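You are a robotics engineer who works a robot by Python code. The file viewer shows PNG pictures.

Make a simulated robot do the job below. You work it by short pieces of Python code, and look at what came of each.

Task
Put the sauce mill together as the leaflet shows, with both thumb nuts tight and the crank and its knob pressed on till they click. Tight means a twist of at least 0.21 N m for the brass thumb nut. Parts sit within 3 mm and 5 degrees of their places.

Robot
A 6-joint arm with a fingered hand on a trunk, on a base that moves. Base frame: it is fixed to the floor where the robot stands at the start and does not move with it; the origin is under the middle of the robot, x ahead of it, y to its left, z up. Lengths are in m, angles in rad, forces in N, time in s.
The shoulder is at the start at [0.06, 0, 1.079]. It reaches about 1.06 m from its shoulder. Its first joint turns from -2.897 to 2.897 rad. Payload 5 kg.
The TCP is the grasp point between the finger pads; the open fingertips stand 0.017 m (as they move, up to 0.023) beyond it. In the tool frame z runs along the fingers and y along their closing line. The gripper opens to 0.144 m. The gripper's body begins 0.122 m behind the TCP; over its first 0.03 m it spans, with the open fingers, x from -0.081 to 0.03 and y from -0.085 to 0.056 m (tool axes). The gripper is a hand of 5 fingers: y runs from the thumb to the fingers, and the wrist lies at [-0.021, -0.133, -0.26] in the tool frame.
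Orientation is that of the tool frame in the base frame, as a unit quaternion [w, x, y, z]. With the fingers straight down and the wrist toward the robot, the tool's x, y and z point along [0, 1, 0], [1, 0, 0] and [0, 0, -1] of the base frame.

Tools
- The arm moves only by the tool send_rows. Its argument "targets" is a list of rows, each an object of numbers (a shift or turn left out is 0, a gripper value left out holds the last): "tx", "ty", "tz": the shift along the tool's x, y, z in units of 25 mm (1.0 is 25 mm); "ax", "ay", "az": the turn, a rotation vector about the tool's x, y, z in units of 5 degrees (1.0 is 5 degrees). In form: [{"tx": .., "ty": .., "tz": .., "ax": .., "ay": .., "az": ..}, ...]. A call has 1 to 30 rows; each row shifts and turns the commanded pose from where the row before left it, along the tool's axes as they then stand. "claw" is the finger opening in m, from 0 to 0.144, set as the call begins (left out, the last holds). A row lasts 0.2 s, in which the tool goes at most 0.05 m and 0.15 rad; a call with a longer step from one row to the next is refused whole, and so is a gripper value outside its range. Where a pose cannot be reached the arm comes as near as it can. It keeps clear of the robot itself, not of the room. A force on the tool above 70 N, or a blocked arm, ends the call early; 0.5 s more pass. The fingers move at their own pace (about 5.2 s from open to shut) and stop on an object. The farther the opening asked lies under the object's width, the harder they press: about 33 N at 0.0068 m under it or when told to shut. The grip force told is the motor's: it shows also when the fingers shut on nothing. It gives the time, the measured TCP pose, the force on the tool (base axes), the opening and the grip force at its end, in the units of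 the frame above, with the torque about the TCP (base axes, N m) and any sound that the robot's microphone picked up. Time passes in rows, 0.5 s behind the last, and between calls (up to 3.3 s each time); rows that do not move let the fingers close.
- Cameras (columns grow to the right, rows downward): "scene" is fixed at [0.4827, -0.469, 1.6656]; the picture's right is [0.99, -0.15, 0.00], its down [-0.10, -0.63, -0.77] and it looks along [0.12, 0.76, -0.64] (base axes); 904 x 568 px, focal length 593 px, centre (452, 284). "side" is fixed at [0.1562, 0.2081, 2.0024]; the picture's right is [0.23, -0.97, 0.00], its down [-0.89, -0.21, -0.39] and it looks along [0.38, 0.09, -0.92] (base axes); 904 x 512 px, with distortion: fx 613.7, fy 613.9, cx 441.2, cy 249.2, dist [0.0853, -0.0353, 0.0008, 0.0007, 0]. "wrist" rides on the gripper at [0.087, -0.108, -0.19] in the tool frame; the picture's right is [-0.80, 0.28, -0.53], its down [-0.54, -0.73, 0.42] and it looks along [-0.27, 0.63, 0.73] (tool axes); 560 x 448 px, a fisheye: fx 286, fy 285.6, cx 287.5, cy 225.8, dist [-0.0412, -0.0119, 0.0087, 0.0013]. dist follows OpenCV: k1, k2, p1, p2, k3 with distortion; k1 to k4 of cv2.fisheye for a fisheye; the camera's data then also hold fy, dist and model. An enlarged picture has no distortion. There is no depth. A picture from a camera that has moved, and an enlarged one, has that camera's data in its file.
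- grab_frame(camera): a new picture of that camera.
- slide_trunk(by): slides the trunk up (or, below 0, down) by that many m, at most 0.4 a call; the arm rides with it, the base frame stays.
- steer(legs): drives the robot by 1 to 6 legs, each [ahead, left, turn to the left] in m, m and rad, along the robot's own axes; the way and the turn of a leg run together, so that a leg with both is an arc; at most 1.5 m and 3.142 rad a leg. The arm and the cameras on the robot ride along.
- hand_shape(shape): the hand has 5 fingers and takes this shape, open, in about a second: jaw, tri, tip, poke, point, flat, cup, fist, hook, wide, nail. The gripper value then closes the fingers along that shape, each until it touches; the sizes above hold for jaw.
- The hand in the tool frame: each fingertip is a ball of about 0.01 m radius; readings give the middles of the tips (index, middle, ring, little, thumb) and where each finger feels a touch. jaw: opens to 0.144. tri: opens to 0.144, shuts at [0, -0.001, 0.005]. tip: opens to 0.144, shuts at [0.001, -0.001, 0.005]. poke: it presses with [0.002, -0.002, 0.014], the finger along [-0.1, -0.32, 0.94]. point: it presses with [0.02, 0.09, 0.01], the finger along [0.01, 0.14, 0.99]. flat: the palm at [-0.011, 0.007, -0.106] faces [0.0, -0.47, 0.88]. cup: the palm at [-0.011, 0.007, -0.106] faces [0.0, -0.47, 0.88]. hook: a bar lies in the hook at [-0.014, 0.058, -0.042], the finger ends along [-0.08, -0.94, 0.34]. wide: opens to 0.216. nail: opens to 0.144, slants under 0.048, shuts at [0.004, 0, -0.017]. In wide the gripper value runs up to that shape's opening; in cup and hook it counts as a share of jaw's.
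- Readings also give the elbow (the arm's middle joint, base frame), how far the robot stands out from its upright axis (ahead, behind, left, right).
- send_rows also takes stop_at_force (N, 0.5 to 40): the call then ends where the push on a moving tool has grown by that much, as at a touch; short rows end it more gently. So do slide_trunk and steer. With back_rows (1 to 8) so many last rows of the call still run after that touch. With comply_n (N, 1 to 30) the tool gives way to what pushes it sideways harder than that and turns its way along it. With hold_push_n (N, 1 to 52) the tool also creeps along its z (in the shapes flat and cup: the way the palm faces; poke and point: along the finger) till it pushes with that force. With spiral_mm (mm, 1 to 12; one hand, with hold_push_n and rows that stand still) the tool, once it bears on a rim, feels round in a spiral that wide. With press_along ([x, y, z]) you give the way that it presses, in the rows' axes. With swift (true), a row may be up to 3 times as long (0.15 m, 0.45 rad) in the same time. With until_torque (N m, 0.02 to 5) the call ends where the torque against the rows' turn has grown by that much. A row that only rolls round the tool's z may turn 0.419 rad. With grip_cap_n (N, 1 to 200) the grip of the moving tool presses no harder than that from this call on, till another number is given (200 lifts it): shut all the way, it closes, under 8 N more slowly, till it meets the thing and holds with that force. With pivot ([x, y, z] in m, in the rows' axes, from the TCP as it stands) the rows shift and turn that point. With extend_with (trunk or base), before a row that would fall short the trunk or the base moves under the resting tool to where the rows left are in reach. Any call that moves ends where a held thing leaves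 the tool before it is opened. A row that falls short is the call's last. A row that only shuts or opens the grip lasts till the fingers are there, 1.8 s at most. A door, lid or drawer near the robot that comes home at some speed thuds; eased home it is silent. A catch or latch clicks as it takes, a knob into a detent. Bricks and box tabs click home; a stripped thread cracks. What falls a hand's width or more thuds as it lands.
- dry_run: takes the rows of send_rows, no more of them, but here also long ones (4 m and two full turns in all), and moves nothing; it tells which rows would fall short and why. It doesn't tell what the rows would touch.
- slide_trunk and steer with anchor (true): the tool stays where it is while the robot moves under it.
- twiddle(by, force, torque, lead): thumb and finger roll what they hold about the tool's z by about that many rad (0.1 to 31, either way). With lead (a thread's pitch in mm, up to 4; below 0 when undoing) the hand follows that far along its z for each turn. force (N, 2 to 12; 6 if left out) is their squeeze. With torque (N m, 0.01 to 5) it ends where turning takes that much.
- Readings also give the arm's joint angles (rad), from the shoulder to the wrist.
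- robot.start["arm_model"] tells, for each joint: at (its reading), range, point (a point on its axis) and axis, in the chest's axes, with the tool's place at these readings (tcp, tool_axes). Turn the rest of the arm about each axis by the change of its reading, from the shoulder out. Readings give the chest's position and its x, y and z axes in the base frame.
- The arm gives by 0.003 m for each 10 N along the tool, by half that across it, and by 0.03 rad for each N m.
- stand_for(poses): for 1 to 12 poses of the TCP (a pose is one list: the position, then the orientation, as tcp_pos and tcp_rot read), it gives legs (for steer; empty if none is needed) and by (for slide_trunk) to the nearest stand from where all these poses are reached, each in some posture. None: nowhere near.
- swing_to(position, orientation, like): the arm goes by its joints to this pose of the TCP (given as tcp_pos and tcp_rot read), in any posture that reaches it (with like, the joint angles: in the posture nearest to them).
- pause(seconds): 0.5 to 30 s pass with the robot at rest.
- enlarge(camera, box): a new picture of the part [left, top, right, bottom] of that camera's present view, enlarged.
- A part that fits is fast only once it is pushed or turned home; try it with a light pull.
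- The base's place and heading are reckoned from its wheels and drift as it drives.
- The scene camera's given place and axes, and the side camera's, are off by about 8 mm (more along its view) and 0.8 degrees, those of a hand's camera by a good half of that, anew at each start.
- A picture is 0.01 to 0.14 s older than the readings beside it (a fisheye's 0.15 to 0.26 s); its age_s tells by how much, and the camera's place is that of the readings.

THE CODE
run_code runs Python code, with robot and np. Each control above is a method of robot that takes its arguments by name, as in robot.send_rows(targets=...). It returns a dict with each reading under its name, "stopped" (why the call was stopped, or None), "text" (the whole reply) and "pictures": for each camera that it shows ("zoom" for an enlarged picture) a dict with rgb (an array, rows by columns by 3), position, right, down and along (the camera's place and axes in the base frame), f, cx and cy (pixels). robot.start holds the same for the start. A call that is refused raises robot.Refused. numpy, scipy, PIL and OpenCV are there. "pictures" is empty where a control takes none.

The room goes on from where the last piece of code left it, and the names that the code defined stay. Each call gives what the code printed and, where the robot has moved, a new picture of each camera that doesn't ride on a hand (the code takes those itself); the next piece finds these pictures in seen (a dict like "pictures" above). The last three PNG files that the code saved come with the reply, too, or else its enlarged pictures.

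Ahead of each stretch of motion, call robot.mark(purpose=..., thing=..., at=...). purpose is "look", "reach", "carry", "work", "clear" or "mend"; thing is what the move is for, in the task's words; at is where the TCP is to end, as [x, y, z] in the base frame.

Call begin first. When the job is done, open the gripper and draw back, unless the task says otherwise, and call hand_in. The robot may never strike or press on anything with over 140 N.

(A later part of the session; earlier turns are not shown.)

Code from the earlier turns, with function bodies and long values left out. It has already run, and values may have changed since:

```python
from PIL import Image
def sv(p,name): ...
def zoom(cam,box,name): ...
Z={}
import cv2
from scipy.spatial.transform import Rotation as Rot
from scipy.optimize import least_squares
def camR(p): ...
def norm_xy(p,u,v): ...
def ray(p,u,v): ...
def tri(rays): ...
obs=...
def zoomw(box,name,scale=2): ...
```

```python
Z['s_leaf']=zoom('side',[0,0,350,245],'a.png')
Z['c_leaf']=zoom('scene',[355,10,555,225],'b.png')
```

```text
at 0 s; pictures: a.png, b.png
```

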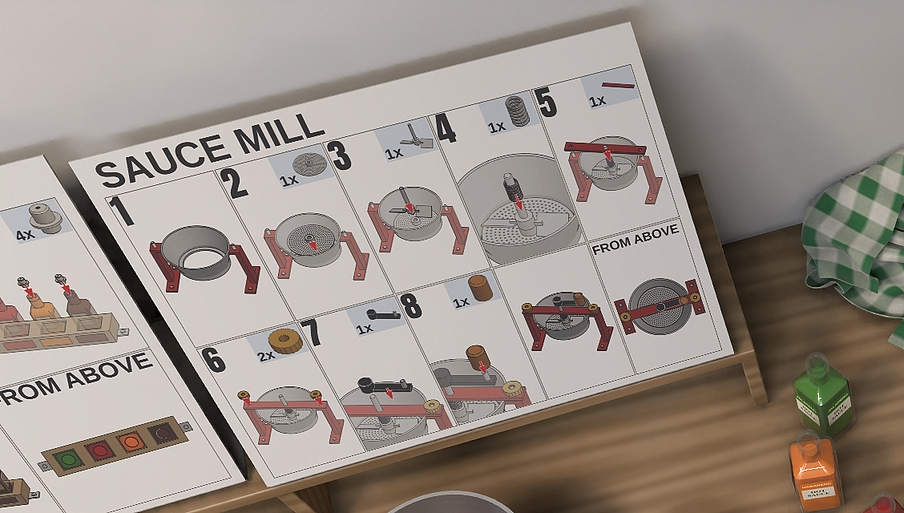

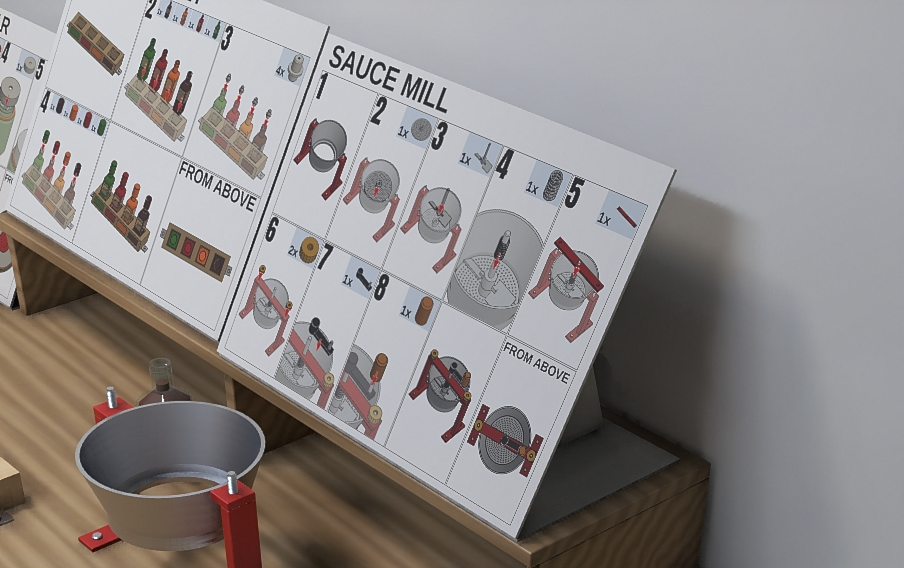

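```python
def add(img,scale=1,**kw):
    for k,(u,v) in kw.items():
        obs.setdefault(k,[]); obs[k]=[o for o in obs[k] if o[0]!=img]+[(img,u/scale,v/scale)]
add('s_caps',p1=(191.5,322),p2=(289,289.5),p3=(385,257.5),phole=(101,360),capO=(506,213),capG=(804,114),pb1=(26,333),pb2=(47,432),pb3=(436,196))
add('c_caps',p1=(296,107.5),p2=(344,153.5),p3=(394.5,201),phole=(254,84),capO=(460,254),capG=(647,430),pb1=(267,38),pb2=(181,76),pb3=(475,228))
add('s_leaf',lf1=(69,161),lf2=(630,22),lf3=(734,354),lf4=(268,487))
add('c_leaf',lf1=(331,28),lf2=(669,169),lf3=(516,540),lf4=(218,350))
add('s_disc',b1_c2=(816,485),b_j1=(622,96),b_j2=(166,239))
add('c_cor',b1_c2=(395,562),b_j1=(822,161))
add('c_disc',b_j2=(313,31))
add('s_bar',b1_c3=(40,131))
add('w0_c',2,disc=(573,440),b1_c2=(1037,1063),b_j1=(1013,449),b_j2=(72,247))
add('w0_d',2,shaft_top=(718,241),crank_hub=(626,784),crank_pin=(400,873),spring_top=(863,928),b2_c1=(249,342),b2_c2=(961,607))
add('w0_e',2,nut1=(411,540),nut2=(689,500),knob=(996,605),peg=(299,617),barh1=(228,673),barh2=(692,723),barh3=(1038,761),b1_c1=(96,716),b1_c3=(304,372))
def camtype(k): return {'s':'side','c':'scene','w':'wrist'}[k[0]]
def shot(k): return k.split('_')[0]
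CAL={'side':np.zeros(6),'scene':np.zeros(6),'wrist':np.zeros(6)}; SHOT={}
LEVEL=[['b1_c1','b1_c2','b1_c3','b2_c1','b2_c2','b_j1','b_j2'],['studL','studR'],['barh1','barh2','barh3'],['p1','p2','p3'],['nut1','nut2'],['lf1','lf2'],['lf3','lf4'],['capO','capG']]
_Rc={}
def cpose(k,cal=None,sh=None):
    cal=cal or CAL; sh=SHOT if sh is None else sh
    p=Z[k]
    if '_R' not in p: p['_R']=camR(p)
    R=p['_R']; c=cal[camtype(k)]
    if k[0]=='w' and shot(k) in sh: c=c+sh[shot(k)]
    return np.array(p['position'])+R@c[:3], R@Rot.from_rotvec(c[3:]).as_matrix()
def cray(k,u,v):
    o,R=cpose(k); x,y=norm_xy(Z[k],u,v); d=R@np.array([x,y,1]); return o,d/np.linalg.norm(d)
def proj(k,X):
    o,R=cpose(k); p=Z[k]; Y=(np.atleast_2d(X)-o)@R
    K=np.array([[p['f'],0,p['cx']],[0,p.get('fy',p['f']),p['cy']],[0,0,1.]])
    if p.get('model')=='fisheye': return cv2.fisheye.projectPoints(Y[None].astype(float),np.zeros(3),np.zeros(3),K,np.array(p['dist'],float))[0][0]
    if p.get('model')=='radial': return cv2.projectPoints(Y,np.zeros(3),np.zeros(3),K,np.array(p['dist'],float))[0][:,0]
    return np.c_[p['f']*Y[:,0]/Y[:,2]+p['cx'],p['f']*Y[:,1]/Y[:,2]+p['cy']]
def onz(k,u,v,z):
    o,d=cray(k,u,v); return o+d*(z-o[2])/d[2]
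PTS={}; PRIOR={}
def BA(verbose=True):
    global CAL,SHOT
    names=[k for k in obs if len(obs[k])>=2]
    shots=sorted({shot(o[0]) for k in names for o in obs[k] if o[0][0]=='w'})
    imgs=sorted({o[0] for k in names for o in obs[k]})
    X0=np.array([tri([cray(*o) for o in obs[k]])[0] for k in names])
    cams=['side','scene','wrist']
    x0=np.r_[np.concatenate([CAL[c] for c in cams]),np.concatenate([SHOT.get(s,np.zeros(6)) for s in shots]),X0.ravel()]
    O=[(i,o[0],o[1],o[2]) for i,k in enumerate(names) for o in obs[k]]
    oi=np.array([o[0] for o in O]); om=np.array([imgs.index(o[1]) for o in O])
    nxy=np.array([norm_xy(Z[o[1]],o[2],o[3]) for o in O]); ff=np.array([Z[o[1]]['f']/(0.6 if o[1][0]=='w' else 0.9) for o in O])
    def unpack(x):
        cal={c:x[6*i:6*i+6] for i,c in enumerate(cams)}
        sh={s:x[18+6*i:24+6*i] for i,s in enumerate(shots)}
        return cal,sh,x[18+6*len(shots):].reshape(-1,3)
    def res(x):
        cal,sh,X=unpack(x)
        P=[cpose(k,cal,sh) for k in imgs]; Po=np.array([p[0] for p in P]); PR=np.array([p[1] for p in P])
        Y=np.einsum('ni,nij->nj',X[oi]-Po[om],PR[om])
        r=[((Y[:,:2]/Y[:,2:]-nxy)*ff[:,None]).ravel()]
        for c in cams:
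            s=0.55 if c=='wrist' else 1
            r.append(cal[c]/(s*np.array([.006,.006,.01,.01,.01,.01])))
        for s in shots: r.append(sh[s]/np.array([.0005,.0005,.0005,.0015,.0015,.0015]))
        for g in LEVEL:
            z=np.array([X[names.index(n),2] for n in g if n in names]); r.append((z-z.mean())/0.0003)
        for n,(m,s) in PRIOR.items(): r.append((X[names.index(n)]-m)/np.array(s))
        return np.concatenate(r)
    s=least_squares(res,x0,x_scale=0.001,loss='soft_l1',f_scale=2)
    CAL,SHOT,X=unpack(s.x)
    C=np.linalg.inv(s.jac.T@s.jac); sd=np.sqrt(np.diag(C))[18+6*len(shots):].reshape(-1,3)
    r=res(s.x)[:2*len(O)].reshape(-1,2)
    for n,x in zip(names,X): PTS[n]=x
    print('rms',np.sqrt((r**2).mean())); print(CAL); print(SHOT)
    for o,e in zip(O,r):
        if np.hypot(*e)>2.5: print('big',names[o[0]],o[1],e)
    if verbose:
        for n,x,d in zip(names,X,sd): print(n,x,d)
BA()
```

```text
rms 0.5655327146570576
{'side': array([ 0.001 ,  0.0014,  0.0005, -0.0015,  0.0078,  0.0068]), 'scene': array([ 0.0017,  0.0019, -0.0031, -0.0113,  0.0017,  0.0013]), 'wrist': array([-0.0006, -0.0007, -0.002 ,  0.0027,  0.0051, -0.0048])}
{'w0': array([-0.    , -0.    , -0.    ,  0.0002,  0.0003, -0.0003])}
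big lf2 s_leaf [-0.0045  3.1964]
big lf2 c_leaf [ 1.4171 -2.4443]
shaft_top [0.8842 0.1076 0.9579] [0.0066 0.0043 0.0063]
crank_hub [0.8267 0.0741 0.8724] [0.0062 0.0041 0.0071]
crank_pin [0.7638 0.0841 0.8755] [0.0056 0.004  0.007 ]
spring_top [0.8274 0.0183 0.8789] [0.0061 0.0039 0.007 ]
b2_c1 [0.8937 0.2059 0.8506] [0.0069 0.0049 0.0072]
b2_c2 [0.9763 0.0705 0.8508] [0.0075 0.0045 0.0072]
nut1 [0.5137 0.214  0.8651] [0.0041 0.0043 0.0071]
nut2 [0.574  0.1878 0.865 ] [0.0044 0.0042 0.0071]
knob [0.5905 0.0892 0.8874] [0.0043 0.0037 0.0069]
barh1 [0.457  0.2067 0.8573] [0.0039 0.0043 0.0072]
barh2 [0.5069 0.1275 0.8574] [0.0039 0.0038 0.0072]
barh3 [0.5569 0.0486 0.8574] [0.0041 0.0034 0.0072]
peg [0.478  0.2085 0.8621] [0.0039 0.0043 0.0071]
b1_c1 [0.4331 0.2153 0.8508] [0.0038 0.0043 0.0072]
disc [ 0.6944 -0.0055  0.8666] [0.005  0.0035 0.0071]
studL [0.3834 0.8038 0.9896] [0.0054 0.0097 0.0062]
studR [0.482  0.6443 0.9898] [0.0051 0.0081 0.0062]
boltLF [0.3525 0.7862 0.8494] [0.0054 0.0096 0.0075]
p1 [0.2942 0.5656 0.8694] [0.0046 0.0073 0.0071]
p2 [0.318  0.5274 0.8694] [0.0045 0.007  0.0071]
p3 [0.3418 0.4895 0.8693] [0.0044 0.0066 0.0071]
phole [0.2702 0.6037 0.8568] [0.0048 0.0077 0.0073]
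capO [0.3725 0.4402 0.8764] [0.0043 0.0062 0.007 ]
capG [0.4484 0.3189 0.8763] [0.0041 0.0051 0.007 ]
pb1 [0.2741 0.6414 0.8562] [0.0049 0.0081 0.0074]
pb2 [0.2346 0.6164 0.8563] [0.0049 0.0079 0.0073]
pb3 [0.3764 0.4779 0.8584] [0.0044 0.0065 0.0072]
lf1 [0.6074 0.9801 1.2296] [0.0067 0.0115 0.0047]
lf2 [0.8218 0.6244 1.2295] [0.007  0.0081 0.0047]
lf3 [0.7    0.5482 0.9663] [0.006  0.0074 0.0065]
lf4 [0.4804 0.9049 0.9664] [0.006  0.0108 0.0065]
b1_c2 [ 0.6456 -0.132   0.8506] [0.0046 0.0034 0.0072]
b_j1 [ 0.7646 -0.0594  0.8508] [0.0056 0.0036 0.0072]
b_j2 [0.6818 0.0762 0.8506] [0.005  0.0038 0.0072]
b1_c3 [0.551  0.2879 0.8507] [0.0045 0.005  0.0072]
at 0 s; pictures: none, as the robot has not moved
```

```python
from scipy.spatial.transform import Slerp
ST=dict(robot.start)
def q2R(q): return Rot.from_quat([q[1],q[2],q[3],q[0]]).as_matrix()
def R2q(R): q=Rot.from_matrix(R).as_quat(); return [q[3],q[0],q[1],q[2]]
def Ryaw(deg):
    a=np.radians(deg); return np.array([[-np.sin(a),np.cos(a),0],[np.cos(a),np.sin(a),0],[0,0,-1.]]).T
def cur(): return np.array(ST['tcp_pos'],float),q2R(ST['tcp_rot'])
def rows_from(poses):
    rows=[]
    for (p0,R0),(p1,R1) in zip(poses[:-1],poses[1:]):
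        t=R0.T@(p1-p0)/0.025; a=Rot.from_matrix(R0.T@R1).as_rotvec()/np.radians(5)
        rows.append(dict(zip(['tx','ty','tz','ax','ay','az'],[float(v) for v in np.r_[t,a]])))
    return rows
p0,R0=cur()
tests={'disc':([.694,-.005,.87],5),'rotor':([.884,.108,.94],20),'rotorhi':([.884,.108,1.05],20),'rotor31':([.884,.108,.94],31),'spring':([.827,.018,.87],5),'crank':([.827,.074,.865],-9),'bar':([.507,.1275,.855],32),'nut1':([.514,.214,.86],30),
'mill':([.433,.724,.94],32),'millhi':([.433,.724,1.14],32),'millhi60':([.433,.724,1.14],60),'studL':([.383,.804,1.05],60),'studL32':([.383,.804,1.05],32),'mill120':([.433,.724,1.06],121)}
for k,(p,y) in tests.items():
    r=robot.dry_run(targets=rows_from([(p0,R0),(np.array(p),Ryaw(y))])); print(k,r['text'])
r=robot.stand_for(poses=[list(p)+[float(v) for v in R2q(Ryaw(y))] for p,y in list(tests.values())[:12]]); print(r['text'])
```

```text
disc every row is in reach
fingertips at the last pose, as now bent (base frame): [[0.774, 0.011, 0.866], [0.777, -0.014, 0.865], [0.78, -0.037, 0.871], [0.779, -0.059, 0.897], [0.612, -0.012, 0.868]]
rotor every row is in reach
fingertips at the last pose, as now bent (base frame): [[0.957, 0.144, 0.937], [0.967, 0.121, 0.936], [0.976, 0.1, 0.942], [0.98, 0.078, 0.968], [0.806, 0.079, 0.938]]
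rotorhi every row is in reach
fingertips at the last pose, as now bent (base frame): [[0.957, 0.144, 1.047], [0.966, 0.121, 1.046], [0.975, 0.1, 1.052], [0.98, 0.078, 1.078], [0.806, 0.079, 1.048]]
rotor31 every row is in reach
fingertips at the last pose, as now bent (base frame): [[0.949, 0.157, 0.937], [0.963, 0.136, 0.936], [0.975, 0.117, 0.942], [0.984, 0.097, 0.968], [0.813, 0.065, 0.938]]
spring every row is in reach
fingertips at the last pose, as now bent (base frame): [[0.907, 0.034, 0.867], [0.91, 0.009, 0.866], [0.913, -0.014, 0.872], [0.912, -0.036, 0.898], [0.745, 0.011, 0.868]]
crank every row is in reach
fingertips at the last pose, as now bent (base frame): [[0.909, 0.07, 0.862], [0.906, 0.045, 0.861], [0.903, 0.022, 0.867], [0.897, 0.001, 0.893], [0.745, 0.087, 0.863]]
bar every row is in reach
fingertips at the last pose, as now bent (base frame): [[0.571, 0.178, 0.851], [0.586, 0.157, 0.85], [0.599, 0.138, 0.856], [0.608, 0.118, 0.882], [0.437, 0.083, 0.852]]
nut1 every row is in reach
fingertips at the last pose, as now bent (base frame): [[0.58, 0.262, 0.856], [0.593, 0.241, 0.855], [0.606, 0.222, 0.861], [0.614, 0.201, 0.887], [0.443, 0.172, 0.857]]
mill every row is in reach
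fingertips at the last pose, as now bent (base frame): [[0.497, 0.774, 0.935], [0.511, 0.754, 0.934], [0.524, 0.735, 0.94], [0.533, 0.714, 0.967], [0.363, 0.68, 0.937]]
millhi every row is in reach
fingertips at the last pose, as now bent (base frame): [[0.497, 0.774, 1.135], [0.511, 0.754, 1.134], [0.524, 0.735, 1.14], [0.533, 0.714, 1.167], [0.362, 0.68, 1.137]]
millhi60 every row is in reach
fingertips at the last pose, as now bent (base frame): [[0.465, 0.798, 1.135], [0.488, 0.787, 1.134], [0.508, 0.776, 1.14], [0.525, 0.763, 1.166], [0.391, 0.652, 1.137]]
studL every row is in reach
fingertips at the last pose, as now bent (base frame): [[0.416, 0.878, 1.045], [0.438, 0.867, 1.044], [0.458, 0.856, 1.05], [0.476, 0.843, 1.076], [0.341, 0.732, 1.047]]
studL32 would fall short: row 1 (row 1: the arm is stretched; short by 0.019 m and 0.017 rad; the last pose is in reach with the trunk moved by 0.05 m; with extend_with the robot looks for a place from which the rows are in reach)
fingertips at the last pose, as now bent (base frame): [[0.447, 0.854, 1.045], [0.461, 0.834, 1.044], [0.474, 0.815, 1.05], [0.483, 0.794, 1.076], [0.312, 0.76, 1.047]]
mill120 would fall short: row 1 (row 1: the arm is stretched; short by 0.042 m and 0.087 rad; no clear posture reaches the last pose from here; it does with the base 0.2 m ahead and 0.0 to the left; it does with the tool turned by [0.506, -0.122, 0.0] rad about the base axes; with extend_with the robot looks for a place from which the rows are in reach)
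fingertips at the last pose, as now bent (base frame): [[0.383, 0.789, 1.055], [0.404, 0.802, 1.054], [0.424, 0.815, 1.06], [0.444, 0.824, 1.086], [0.476, 0.653, 1.057]]
legs: [[0.075, 0.075, 0.0], [0.0, 0.0, 1.047]]
by: 0.1
at 0 s; pictures: scene, side
```

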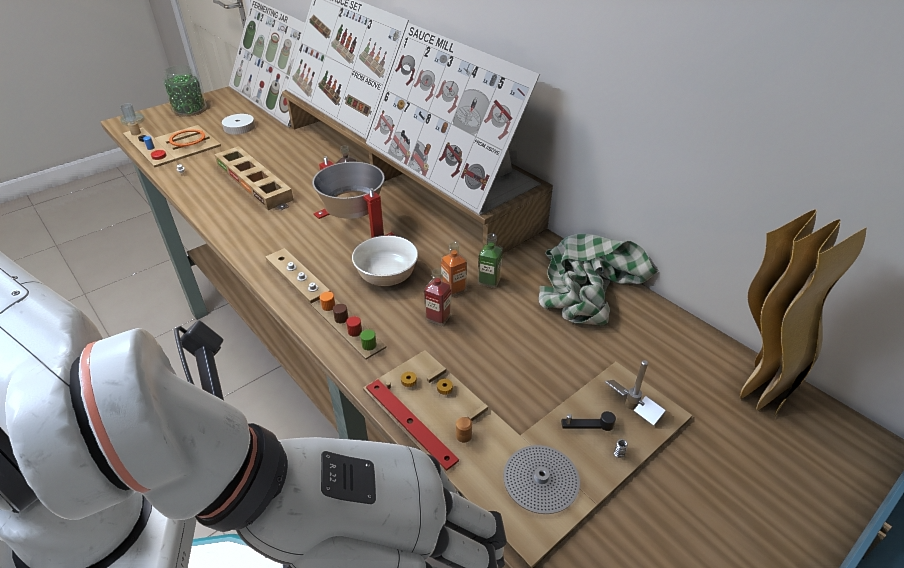

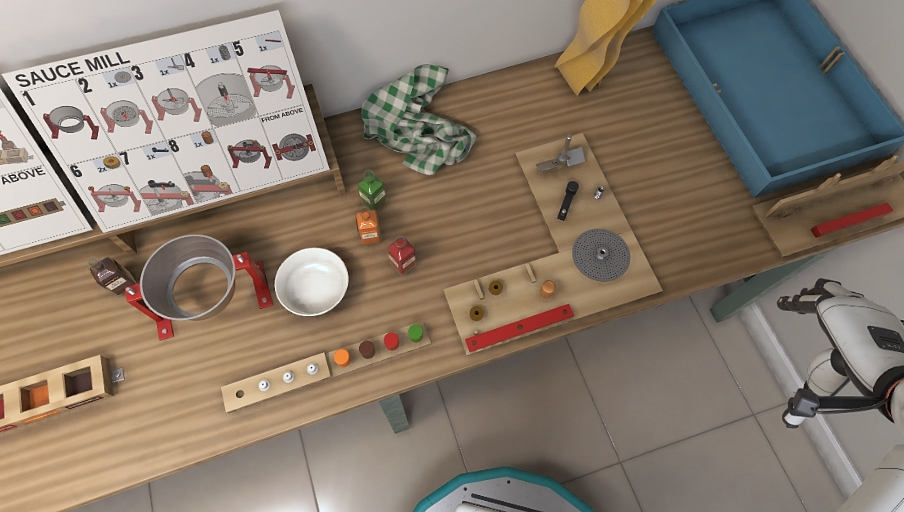

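```python
LOG=[]
def upd(r,show=True):
    global ST
    ST={k:v for k,v in r.items() if k!='pictures'}; LOG.append(ST)
    if show: print(r['text'])
    return r
robot.mark(purpose='reach',thing='sieve disc',at=[0.694,-0.005,0.872])
r=upd(robot.hand_shape(shape='tip'))
r=robot.grab_frame(camera='wrist'); Image.fromarray(r['pictures']['wrist']['rgb']).resize((1120,896),Image.LANCZOS).save('c.png')
p=zoom('side',[760,260,904,440],'a.png')
```

```text
t: 0.9
tcp_pos: [0.4686, -0.224, 1.1355]
tcp_rot: [0.0, 0.708, 0.706, -0.001]
ft_force: [-0.3, 0.9, 1.0]
moment: [0.01, 0.01, 0.01]
grip_width: 0.14
grip_force: 0.0
shape: tip
fingertips: [[0.001, 0.0757, 0.0056], [-0.0127, -0.0044, -0.0606], [-0.036, -0.0092, -0.0761], [-0.0516, -0.0132, -0.0789], [0.0, -0.0832, 0.0033]]
joint angles: [0.728, -0.229, 0.0, 1.984, 0.22, 1.101, -1.239]
elbow: [0.0277, 0.0282, 1.4343]
trunk travel left (down, up): [-0.488, 0.102]
robot x, y, heading: [0.0006, 0.0001, 0.005]
stands out: [0.558, 0.319, 0.319, 0.319]
chest position: [0.001, -0.0001, 1.0791]
chest axes: [[1.0, 0.0, -0.0002], [0.0, 1.0, 0.0], [0.0002, 0.0, 1.0]]
at 1 s; pictures: scene, side, c.png, a.png
```

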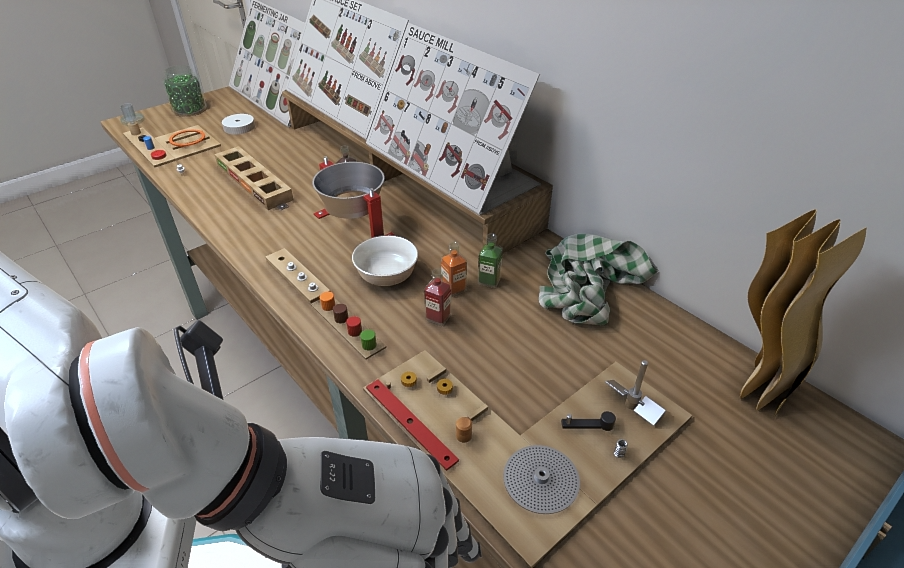

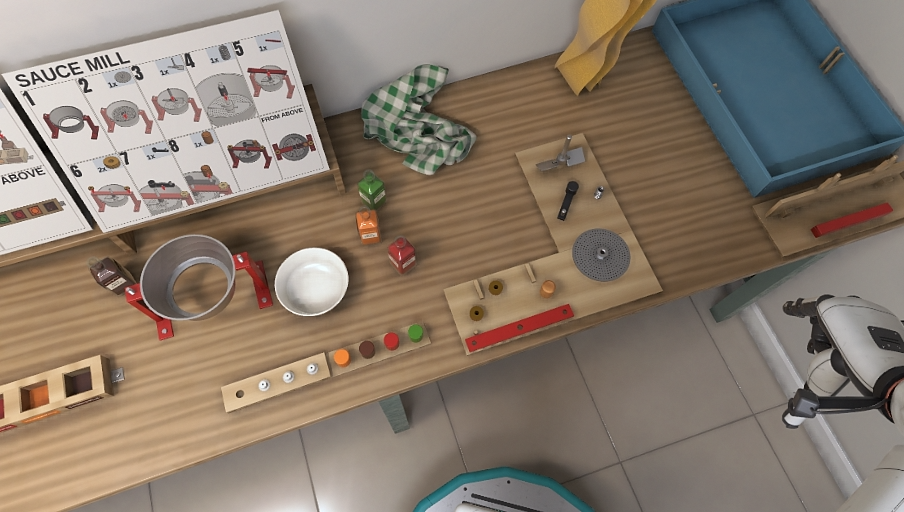

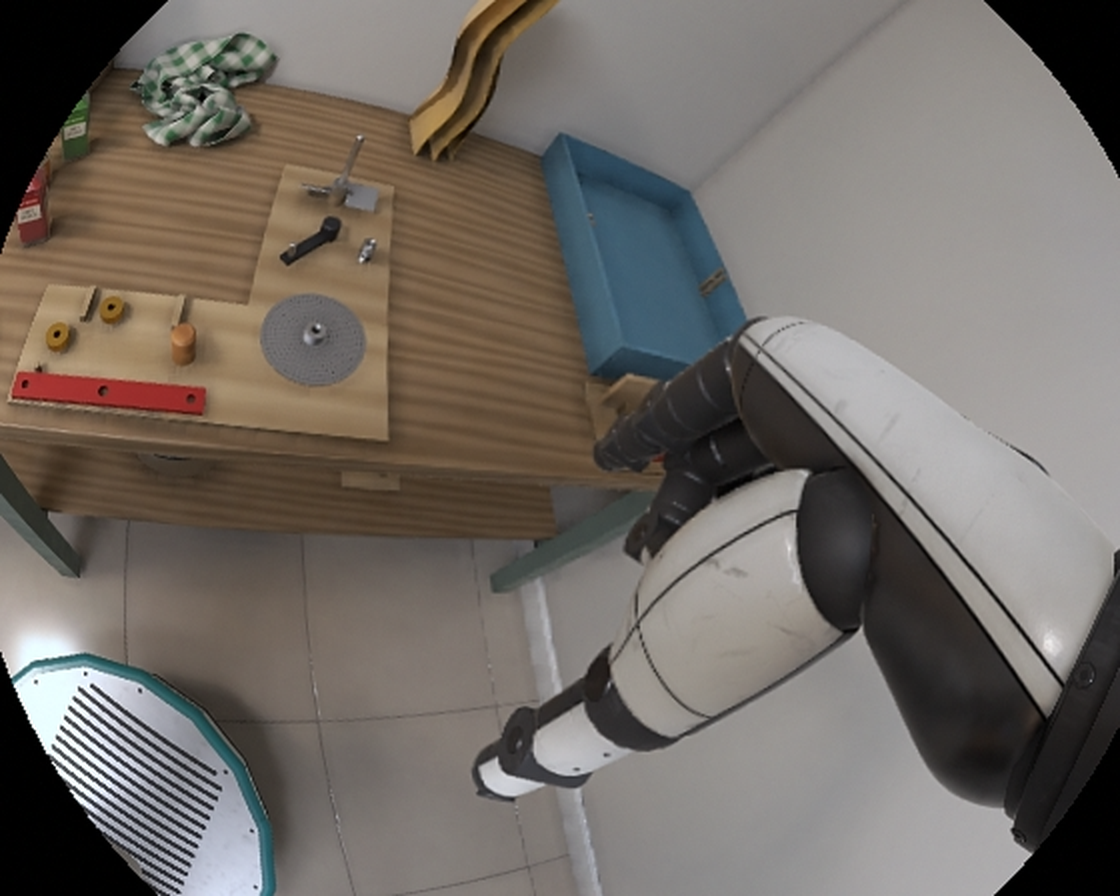

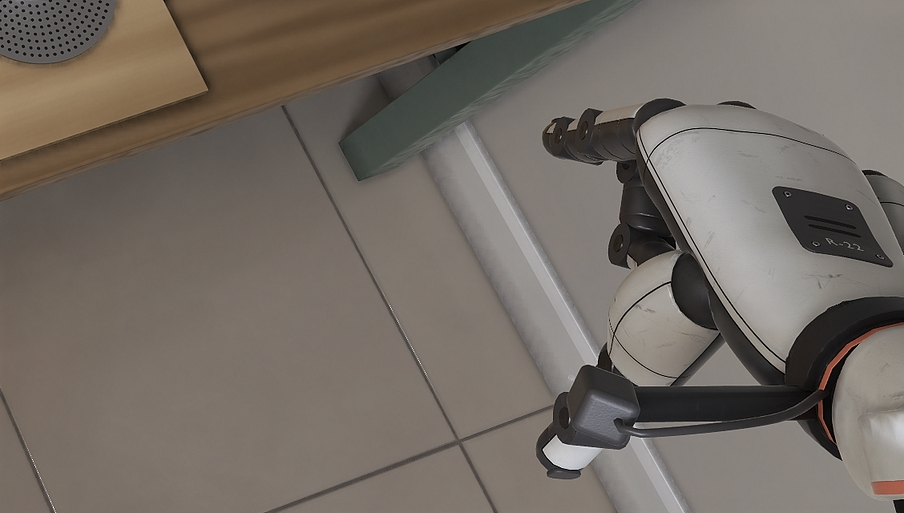

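```python
def polyline(pts,r=0.08):
    pts=[np.array(p,float) for p in pts]; out=[pts[0]]
    for i in range(1,len(pts)-1):
        a,b,c=pts[i-1],pts[i],pts[i+1]
        la,lc=np.linalg.norm(a-b),np.linalg.norm(c-b)
        rr=r[i-1] if isinstance(r,(list,tuple)) else r
        A=b+(a-b)/la*min(rr,la*(0.7 if i==1 else 0.5)); C=b+(c-b)/lc*min(rr,lc*(0.7 if i==len(pts)-2 else 0.5))
        for t in np.linspace(0,1,20): out.append((1-t)**2*A+2*t*(1-t)*b+t*t*C)
    out.append(pts[-1]); return np.array(out)
def plan(via,R1,step=0.046,astep=0.13,r=0.08,rspan=(0,1),start=None,nmin=2):
    p0,R0=start or cur()
    P=polyline([p0]+list(via),r); s=np.r_[0,np.cumsum(np.linalg.norm(np.diff(P,axis=0),axis=1))]; L=max(s[-1],1e-9)
    rv=Rot.from_matrix(R0.T@R1).as_rotvec()
    for n in range(nmin,200):
        ramp=min(4,n//2)+1
        w=np.array([min(1,(i+1)/ramp,(n-i)/ramp) for i in range(n)]); u=np.r_[0,np.cumsum(w)]/w.sum()
        ur=np.clip((u-rspan[0])/(rspan[1]-rspan[0]),0,1)
        if np.diff(u).max()*L<=step and np.diff(ur).max()*np.linalg.norm(rv)<=astep: break
    return [(np.array([np.interp(a*L,s,P[:,j]) for j in range(3)]),R0@Rot.from_rotvec(rv*b).as_matrix()) for a,b in zip(u,ur)]
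CMD=None
def brief(r):
    p,R=cur()
    print('t',r['t'],'stopped',r['stopped'],'pos',p,'yaw %.2f'%np.degrees(np.arctan2(R[1,1],R[0,1])),'zax',R[:2,2],'F',r['ft_force'],'M',r['moment'],'w',r['grip_width'],'gf',r['grip_force'])
    print('  idx',r['fingertips'][0],'thumb',r['fingertips'][4],'q',r['joint angles'],'chest',r['chest position'])
    known={'t','tcp_pos','tcp_rot','ft_force','moment','grip_width','grip_force','shape','fingertips','joint angles','elbow','trunk travel left (down, up)','robot x, y, heading','stands out','chest position','chest axes'}
    for l in r['text'].splitlines():
        if l.split(':')[0] not in known: print('  >',l)
def go(via,R1=None,step=0.046,astep=0.13,r=0.08,rspan=(0,1),hold=0,start=None,nmin=2,**kw):
    global CMD
    start=start or cur()
    if R1 is None: R1=start[1]
    rows=rows_from(plan(via,R1,step,astep,r,rspan,start,nmin))+[{'tx':0.0}]*hold
    assert len(rows)<=30,len(rows)
    res=upd(robot.send_rows(targets=rows,**kw),False); brief(res); print('  rows',len(rows),'err',cur()[0]-np.array(via[-1]))
    CMD=(np.array(via[-1],float),R1) if res['stopped'] is None else cur()
    return res
def wfull(key,name='w.png'):
    r=robot.grab_frame(camera='wrist'); Z[key]=r['pictures']['wrist']; Image.fromarray(Z[key]['rgb']).resize((1120,896),Image.LANCZOS).save(name)
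r=go([[0.694,-0.005,0.925]],Ryaw(10),claw=0.05)
wfull('w1_f')
```

```text
t 4.5 stopped None pos [ 0.6945 -0.0036  0.9259] yaw 10.14 zax [0.0013 0.0015] F [1.3, -0.2, 0.2] M [-0.03, 0.01, 0.0] w 0.0478 gf 0.0
  idx [-0.0005, 0.0353, 0.0062] thumb [-0.0001, -0.0355, 0.0032] q [0.096, 0.342, 0.0, 1.868, 0.403, 0.398, -0.798] chest [0.0019, 0.0008, 1.0792]
  > joints allow a turn about the tool's z of: [0.0, -1.745]
  rows 13 err [0.0005 0.0014 0.0009]
at 5 s; pictures: scene, side, w.png
```

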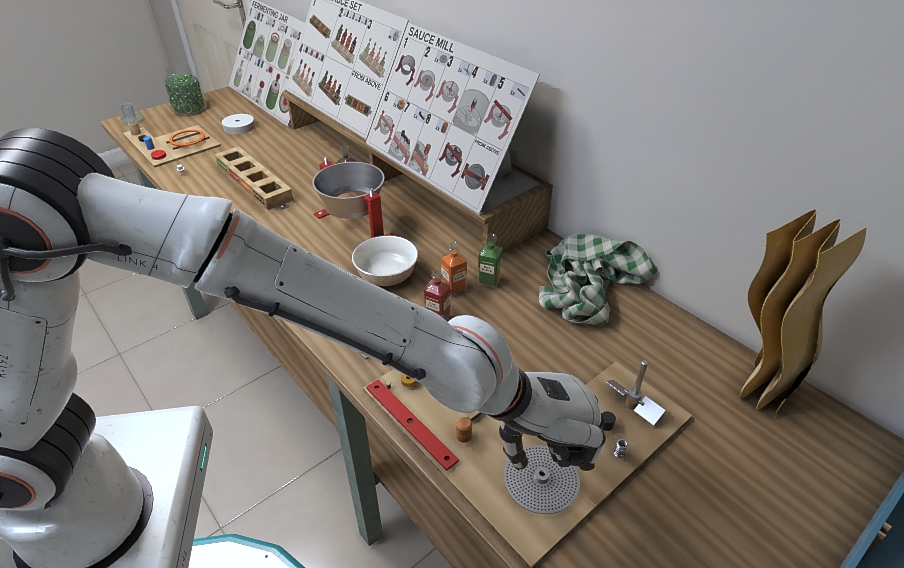

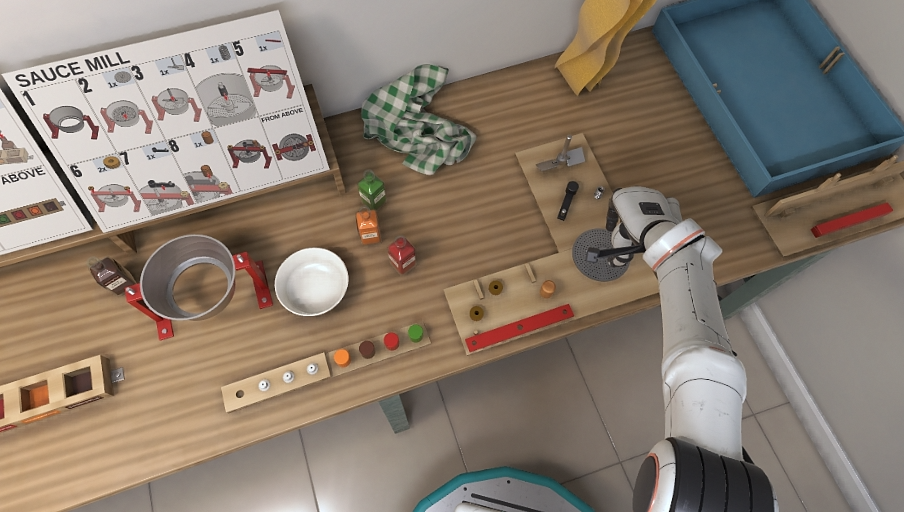

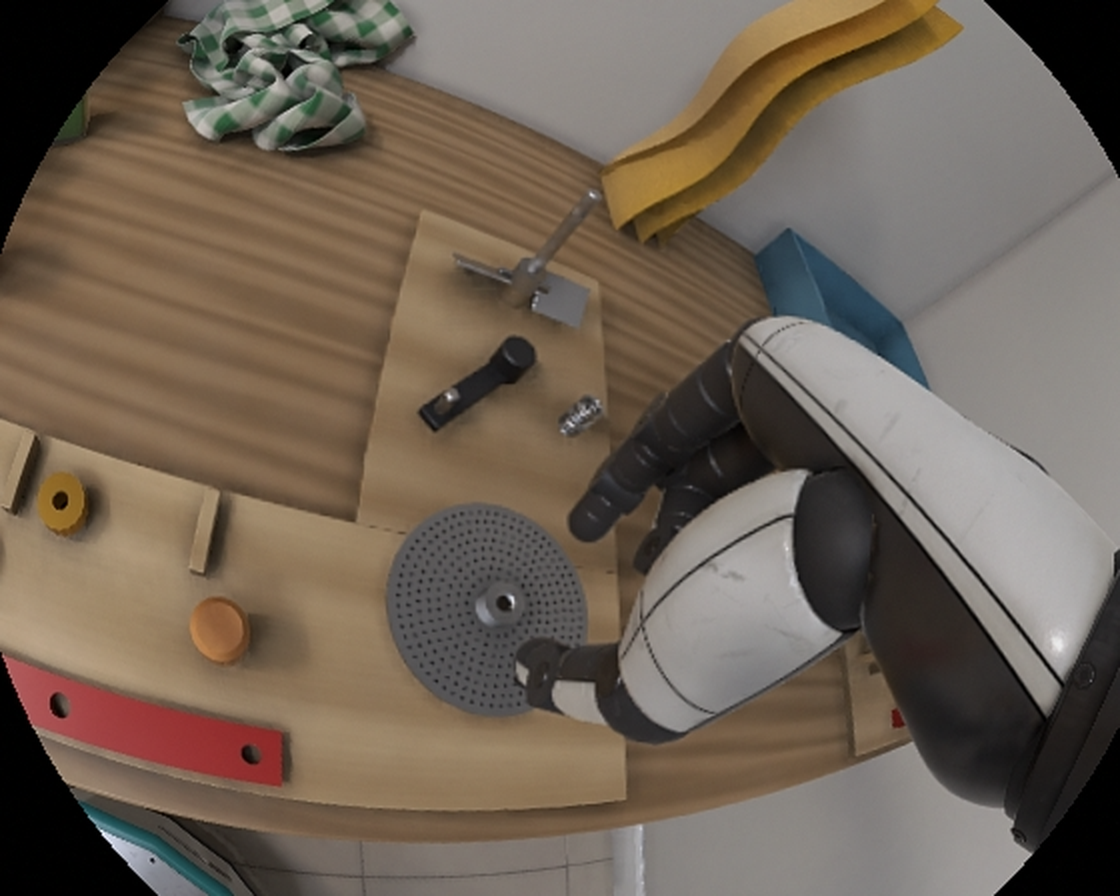

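```python
Z['w1_a']=zoomw([200,88,312,225],'a.png')
Z['w1_b']=zoomw([172,245,322,405],'b.png')
Z['w1_c']=zoomw([15,232,150,395],'c.png')
for k in ['w1_a','w1_b','w1_c']: print(Z[k]['f'])
```

```text
1017.5
755.1
264.1
at 5 s; pictures: a.png, b.png, c.png
```

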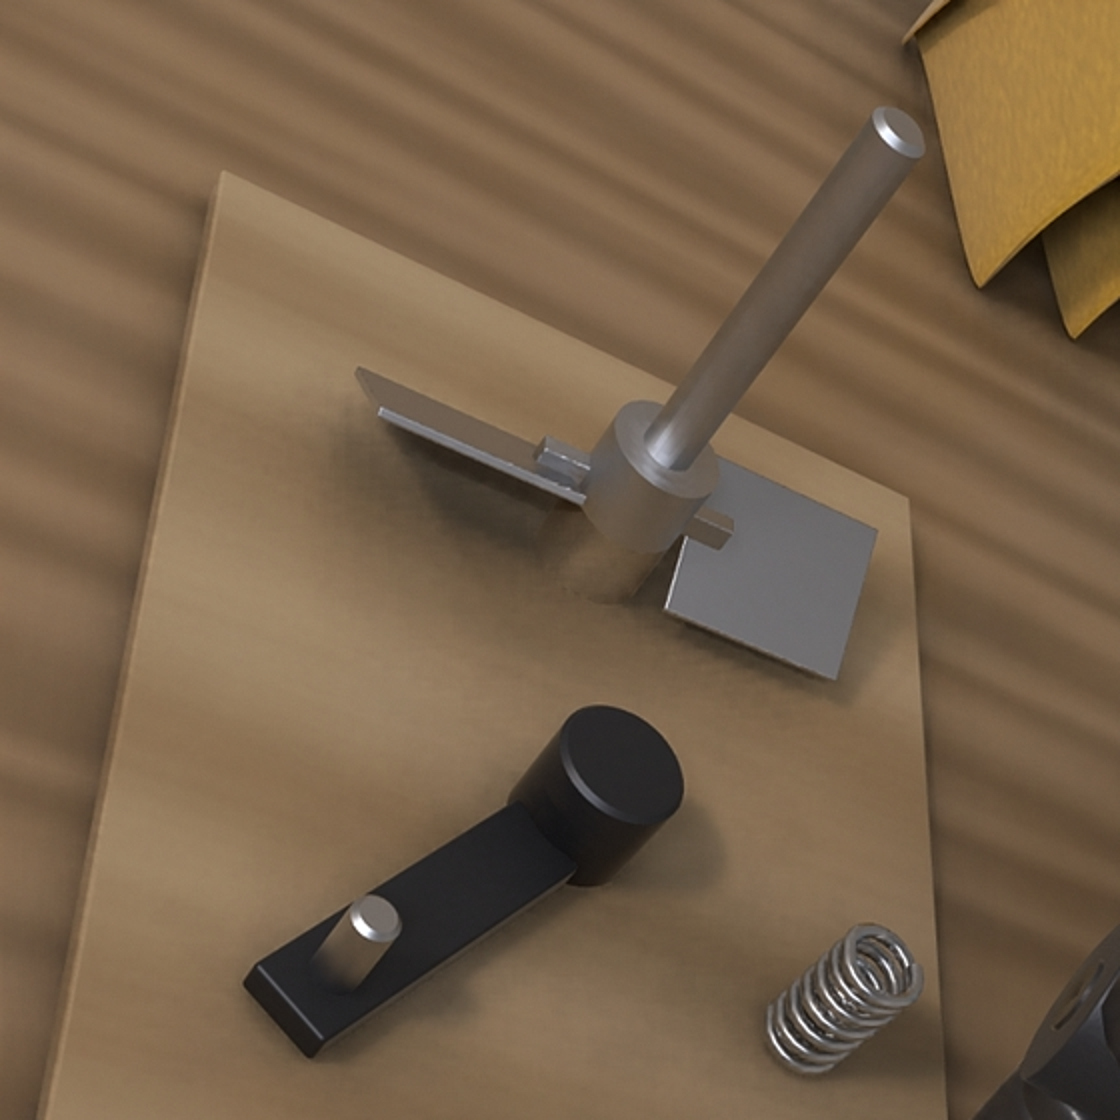

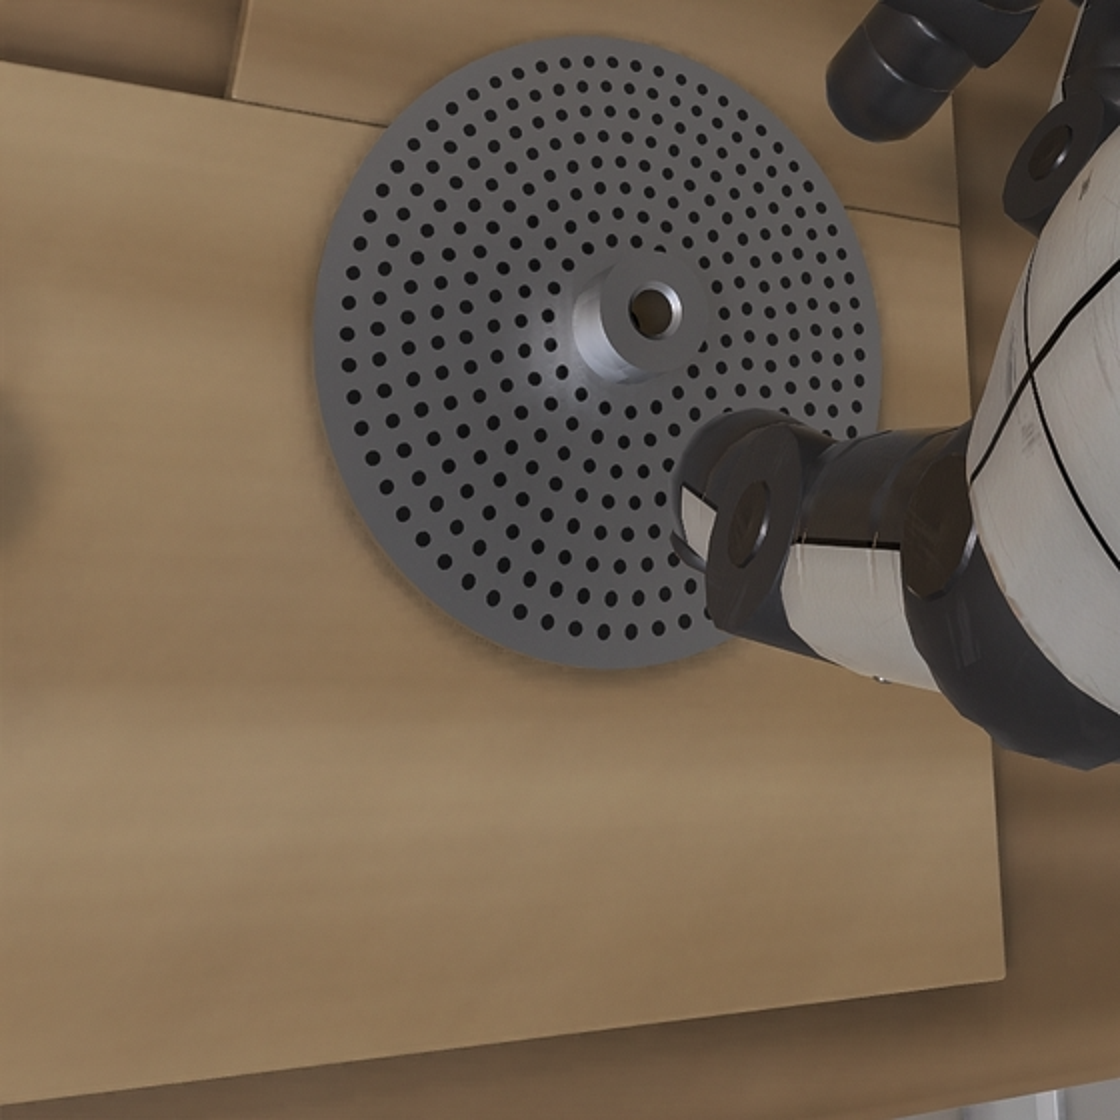

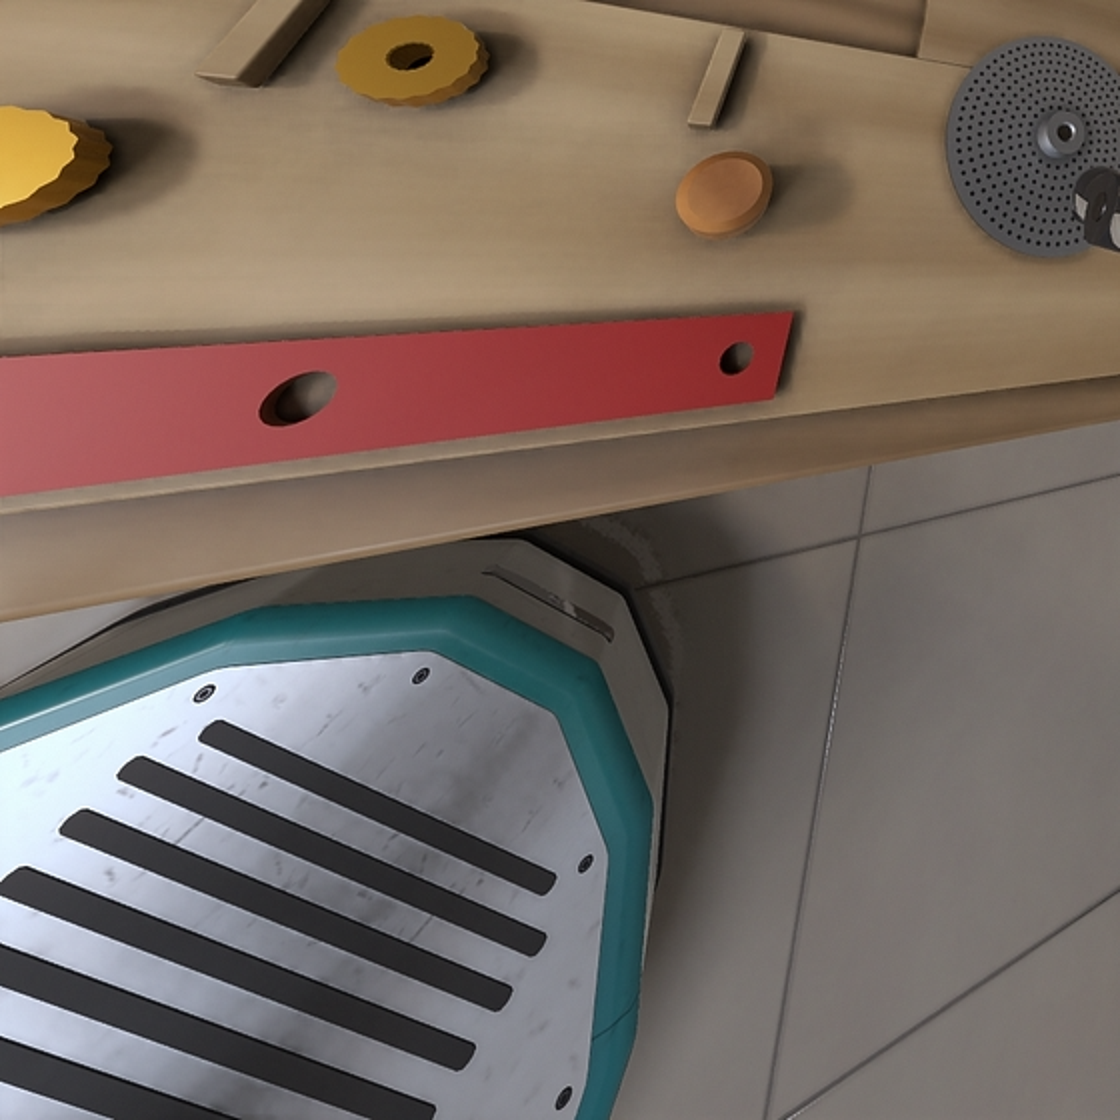

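```python
add('w1_a',2,shaft_top=(900,129),crank_hub=(624,762),crank_pin=(377,916),spring_top=(883,966),b2_c1=(222,171),b2_c2=(908,498))
add('w1_b',2,disc=(656,310),b1_c2=(1006,977),b_j1=(959,226),b_j2=(232,98))
add('w1_c',2,nut2=(409,57),knob=(722,193),barh2=(297,398),barh3=(736,357))
BA(False)
p,R=cur(); idx=p+R@np.array(ST['fingertips'][0]); th=p+R@np.array(ST['fingertips'][4])
Z['s_full']=seen['side'];Z['c_full']=seen['scene']
def zat(key,X,half,name=None,scale=None,full=None):
    cam=camtype(key); fk=full or (shot(key)+'_f' if cam=='wrist' else key[0]+'_full')
    u,v=proj(fk,X)[0]; H,W=Z[fk]['rgb'].shape[:2]
    hv=half if cam=='wrist' else half*H/W
    box=[int(round(max(0,u-half))),int(round(max(0,v-hv))),int(round(min(W,u+half))),int(round(min(H,v+hv)))]
    Z[key]=robot.enlarge(camera=cam,box=box)['pictures']['zoom']
    if name: show(key,name,scale=scale)
def circ(c,r,n=(0,0,1),N=72):
    n=np.array(n,float);n/=np.linalg.norm(n); a=np.cross(n,[0,1,0.01]);a/=np.linalg.norm(a);b=np.cross(n,a);t=np.linspace(0,2*np.pi,N,endpoint=False)
    return np.array(c)+r*(np.outer(np.cos(t),a)+np.outer(np.sin(t),b))
def ball(key,c,r): return circ(c,r,np.array(c)-cpose(key)[0],36)
def show(key,name,dots=(),marks=(),scale=None,gamma=1.0):
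    scale=scale or (2 if key[0]=='w' else 1)
    im=Z[key]['rgb']
    if gamma!=1: im=(255*(im/255.)**gamma).astype(np.uint8)
    im=cv2.resize(np.ascontiguousarray(im),None,fx=scale,fy=scale,interpolation=cv2.INTER_CUBIC)
    cols=[(0,255,0),(0,255,255),(255,0,255),(255,255,0),(255,128,0),(0,128,255)]
    for i,D in enumerate(dots):
        for u,v in proj(key,D)*scale-0.5:
            if abs(u)<5000 and abs(v)<5000: cv2.circle(im,(int(u*16),int(v*16)),14,cols[i%6],-1,cv2.LINE_AA,4)
    for X in marks:
        u,v=proj(key,X)[0]*scale; cv2.drawMarker(im,(int(u),int(v)),(255,0,0),cv2.MARKER_CROSS,12,1)
    Image.fromarray(im).save(name)
for k,n,h in [('w1_t','a.png',40),('s_t1','b.png',60),('c_t1','c.png',60)]:
    zat(k,idx if k[0]=='w' else p,h); show(k,n,[ball(k,idx,.009),ball(k,th,.0105)],[idx,th],gamma=0.7)
print(PTS['disc'],idx,th)
```

```text
rms 0.6182753496666147
{'side': array([ 0.0011,  0.0056, -0.002 , -0.0006,  0.0048,  0.0019]), 'scene': array([ 0.0008,  0.    , -0.0022, -0.0106, -0.0024, -0.0025]), 'wrist': array([-0.0012,  0.0003, -0.0043,  0.005 ,  0.0025, -0.0095])}
{'w0': array([-0.0001, -0.0004, -0.0003,  0.0015, -0.0002,  0.001 ]), 'w1': array([ 0.0001,  0.0004,  0.0003, -0.0011,  0.0003, -0.0017])}
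big knob w1_c [ 1.8027 -1.7481]
big lf2 s_leaf [0.0037 3.2194]
big lf2 c_leaf [ 1.4137 -2.5229]
[ 0.6911 -0.0022  0.8686] [0.7293 0.0021 0.9198] [ 0.6596 -0.0099  0.9226]
at 5 s; pictures: a.png, b.png, c.png
```

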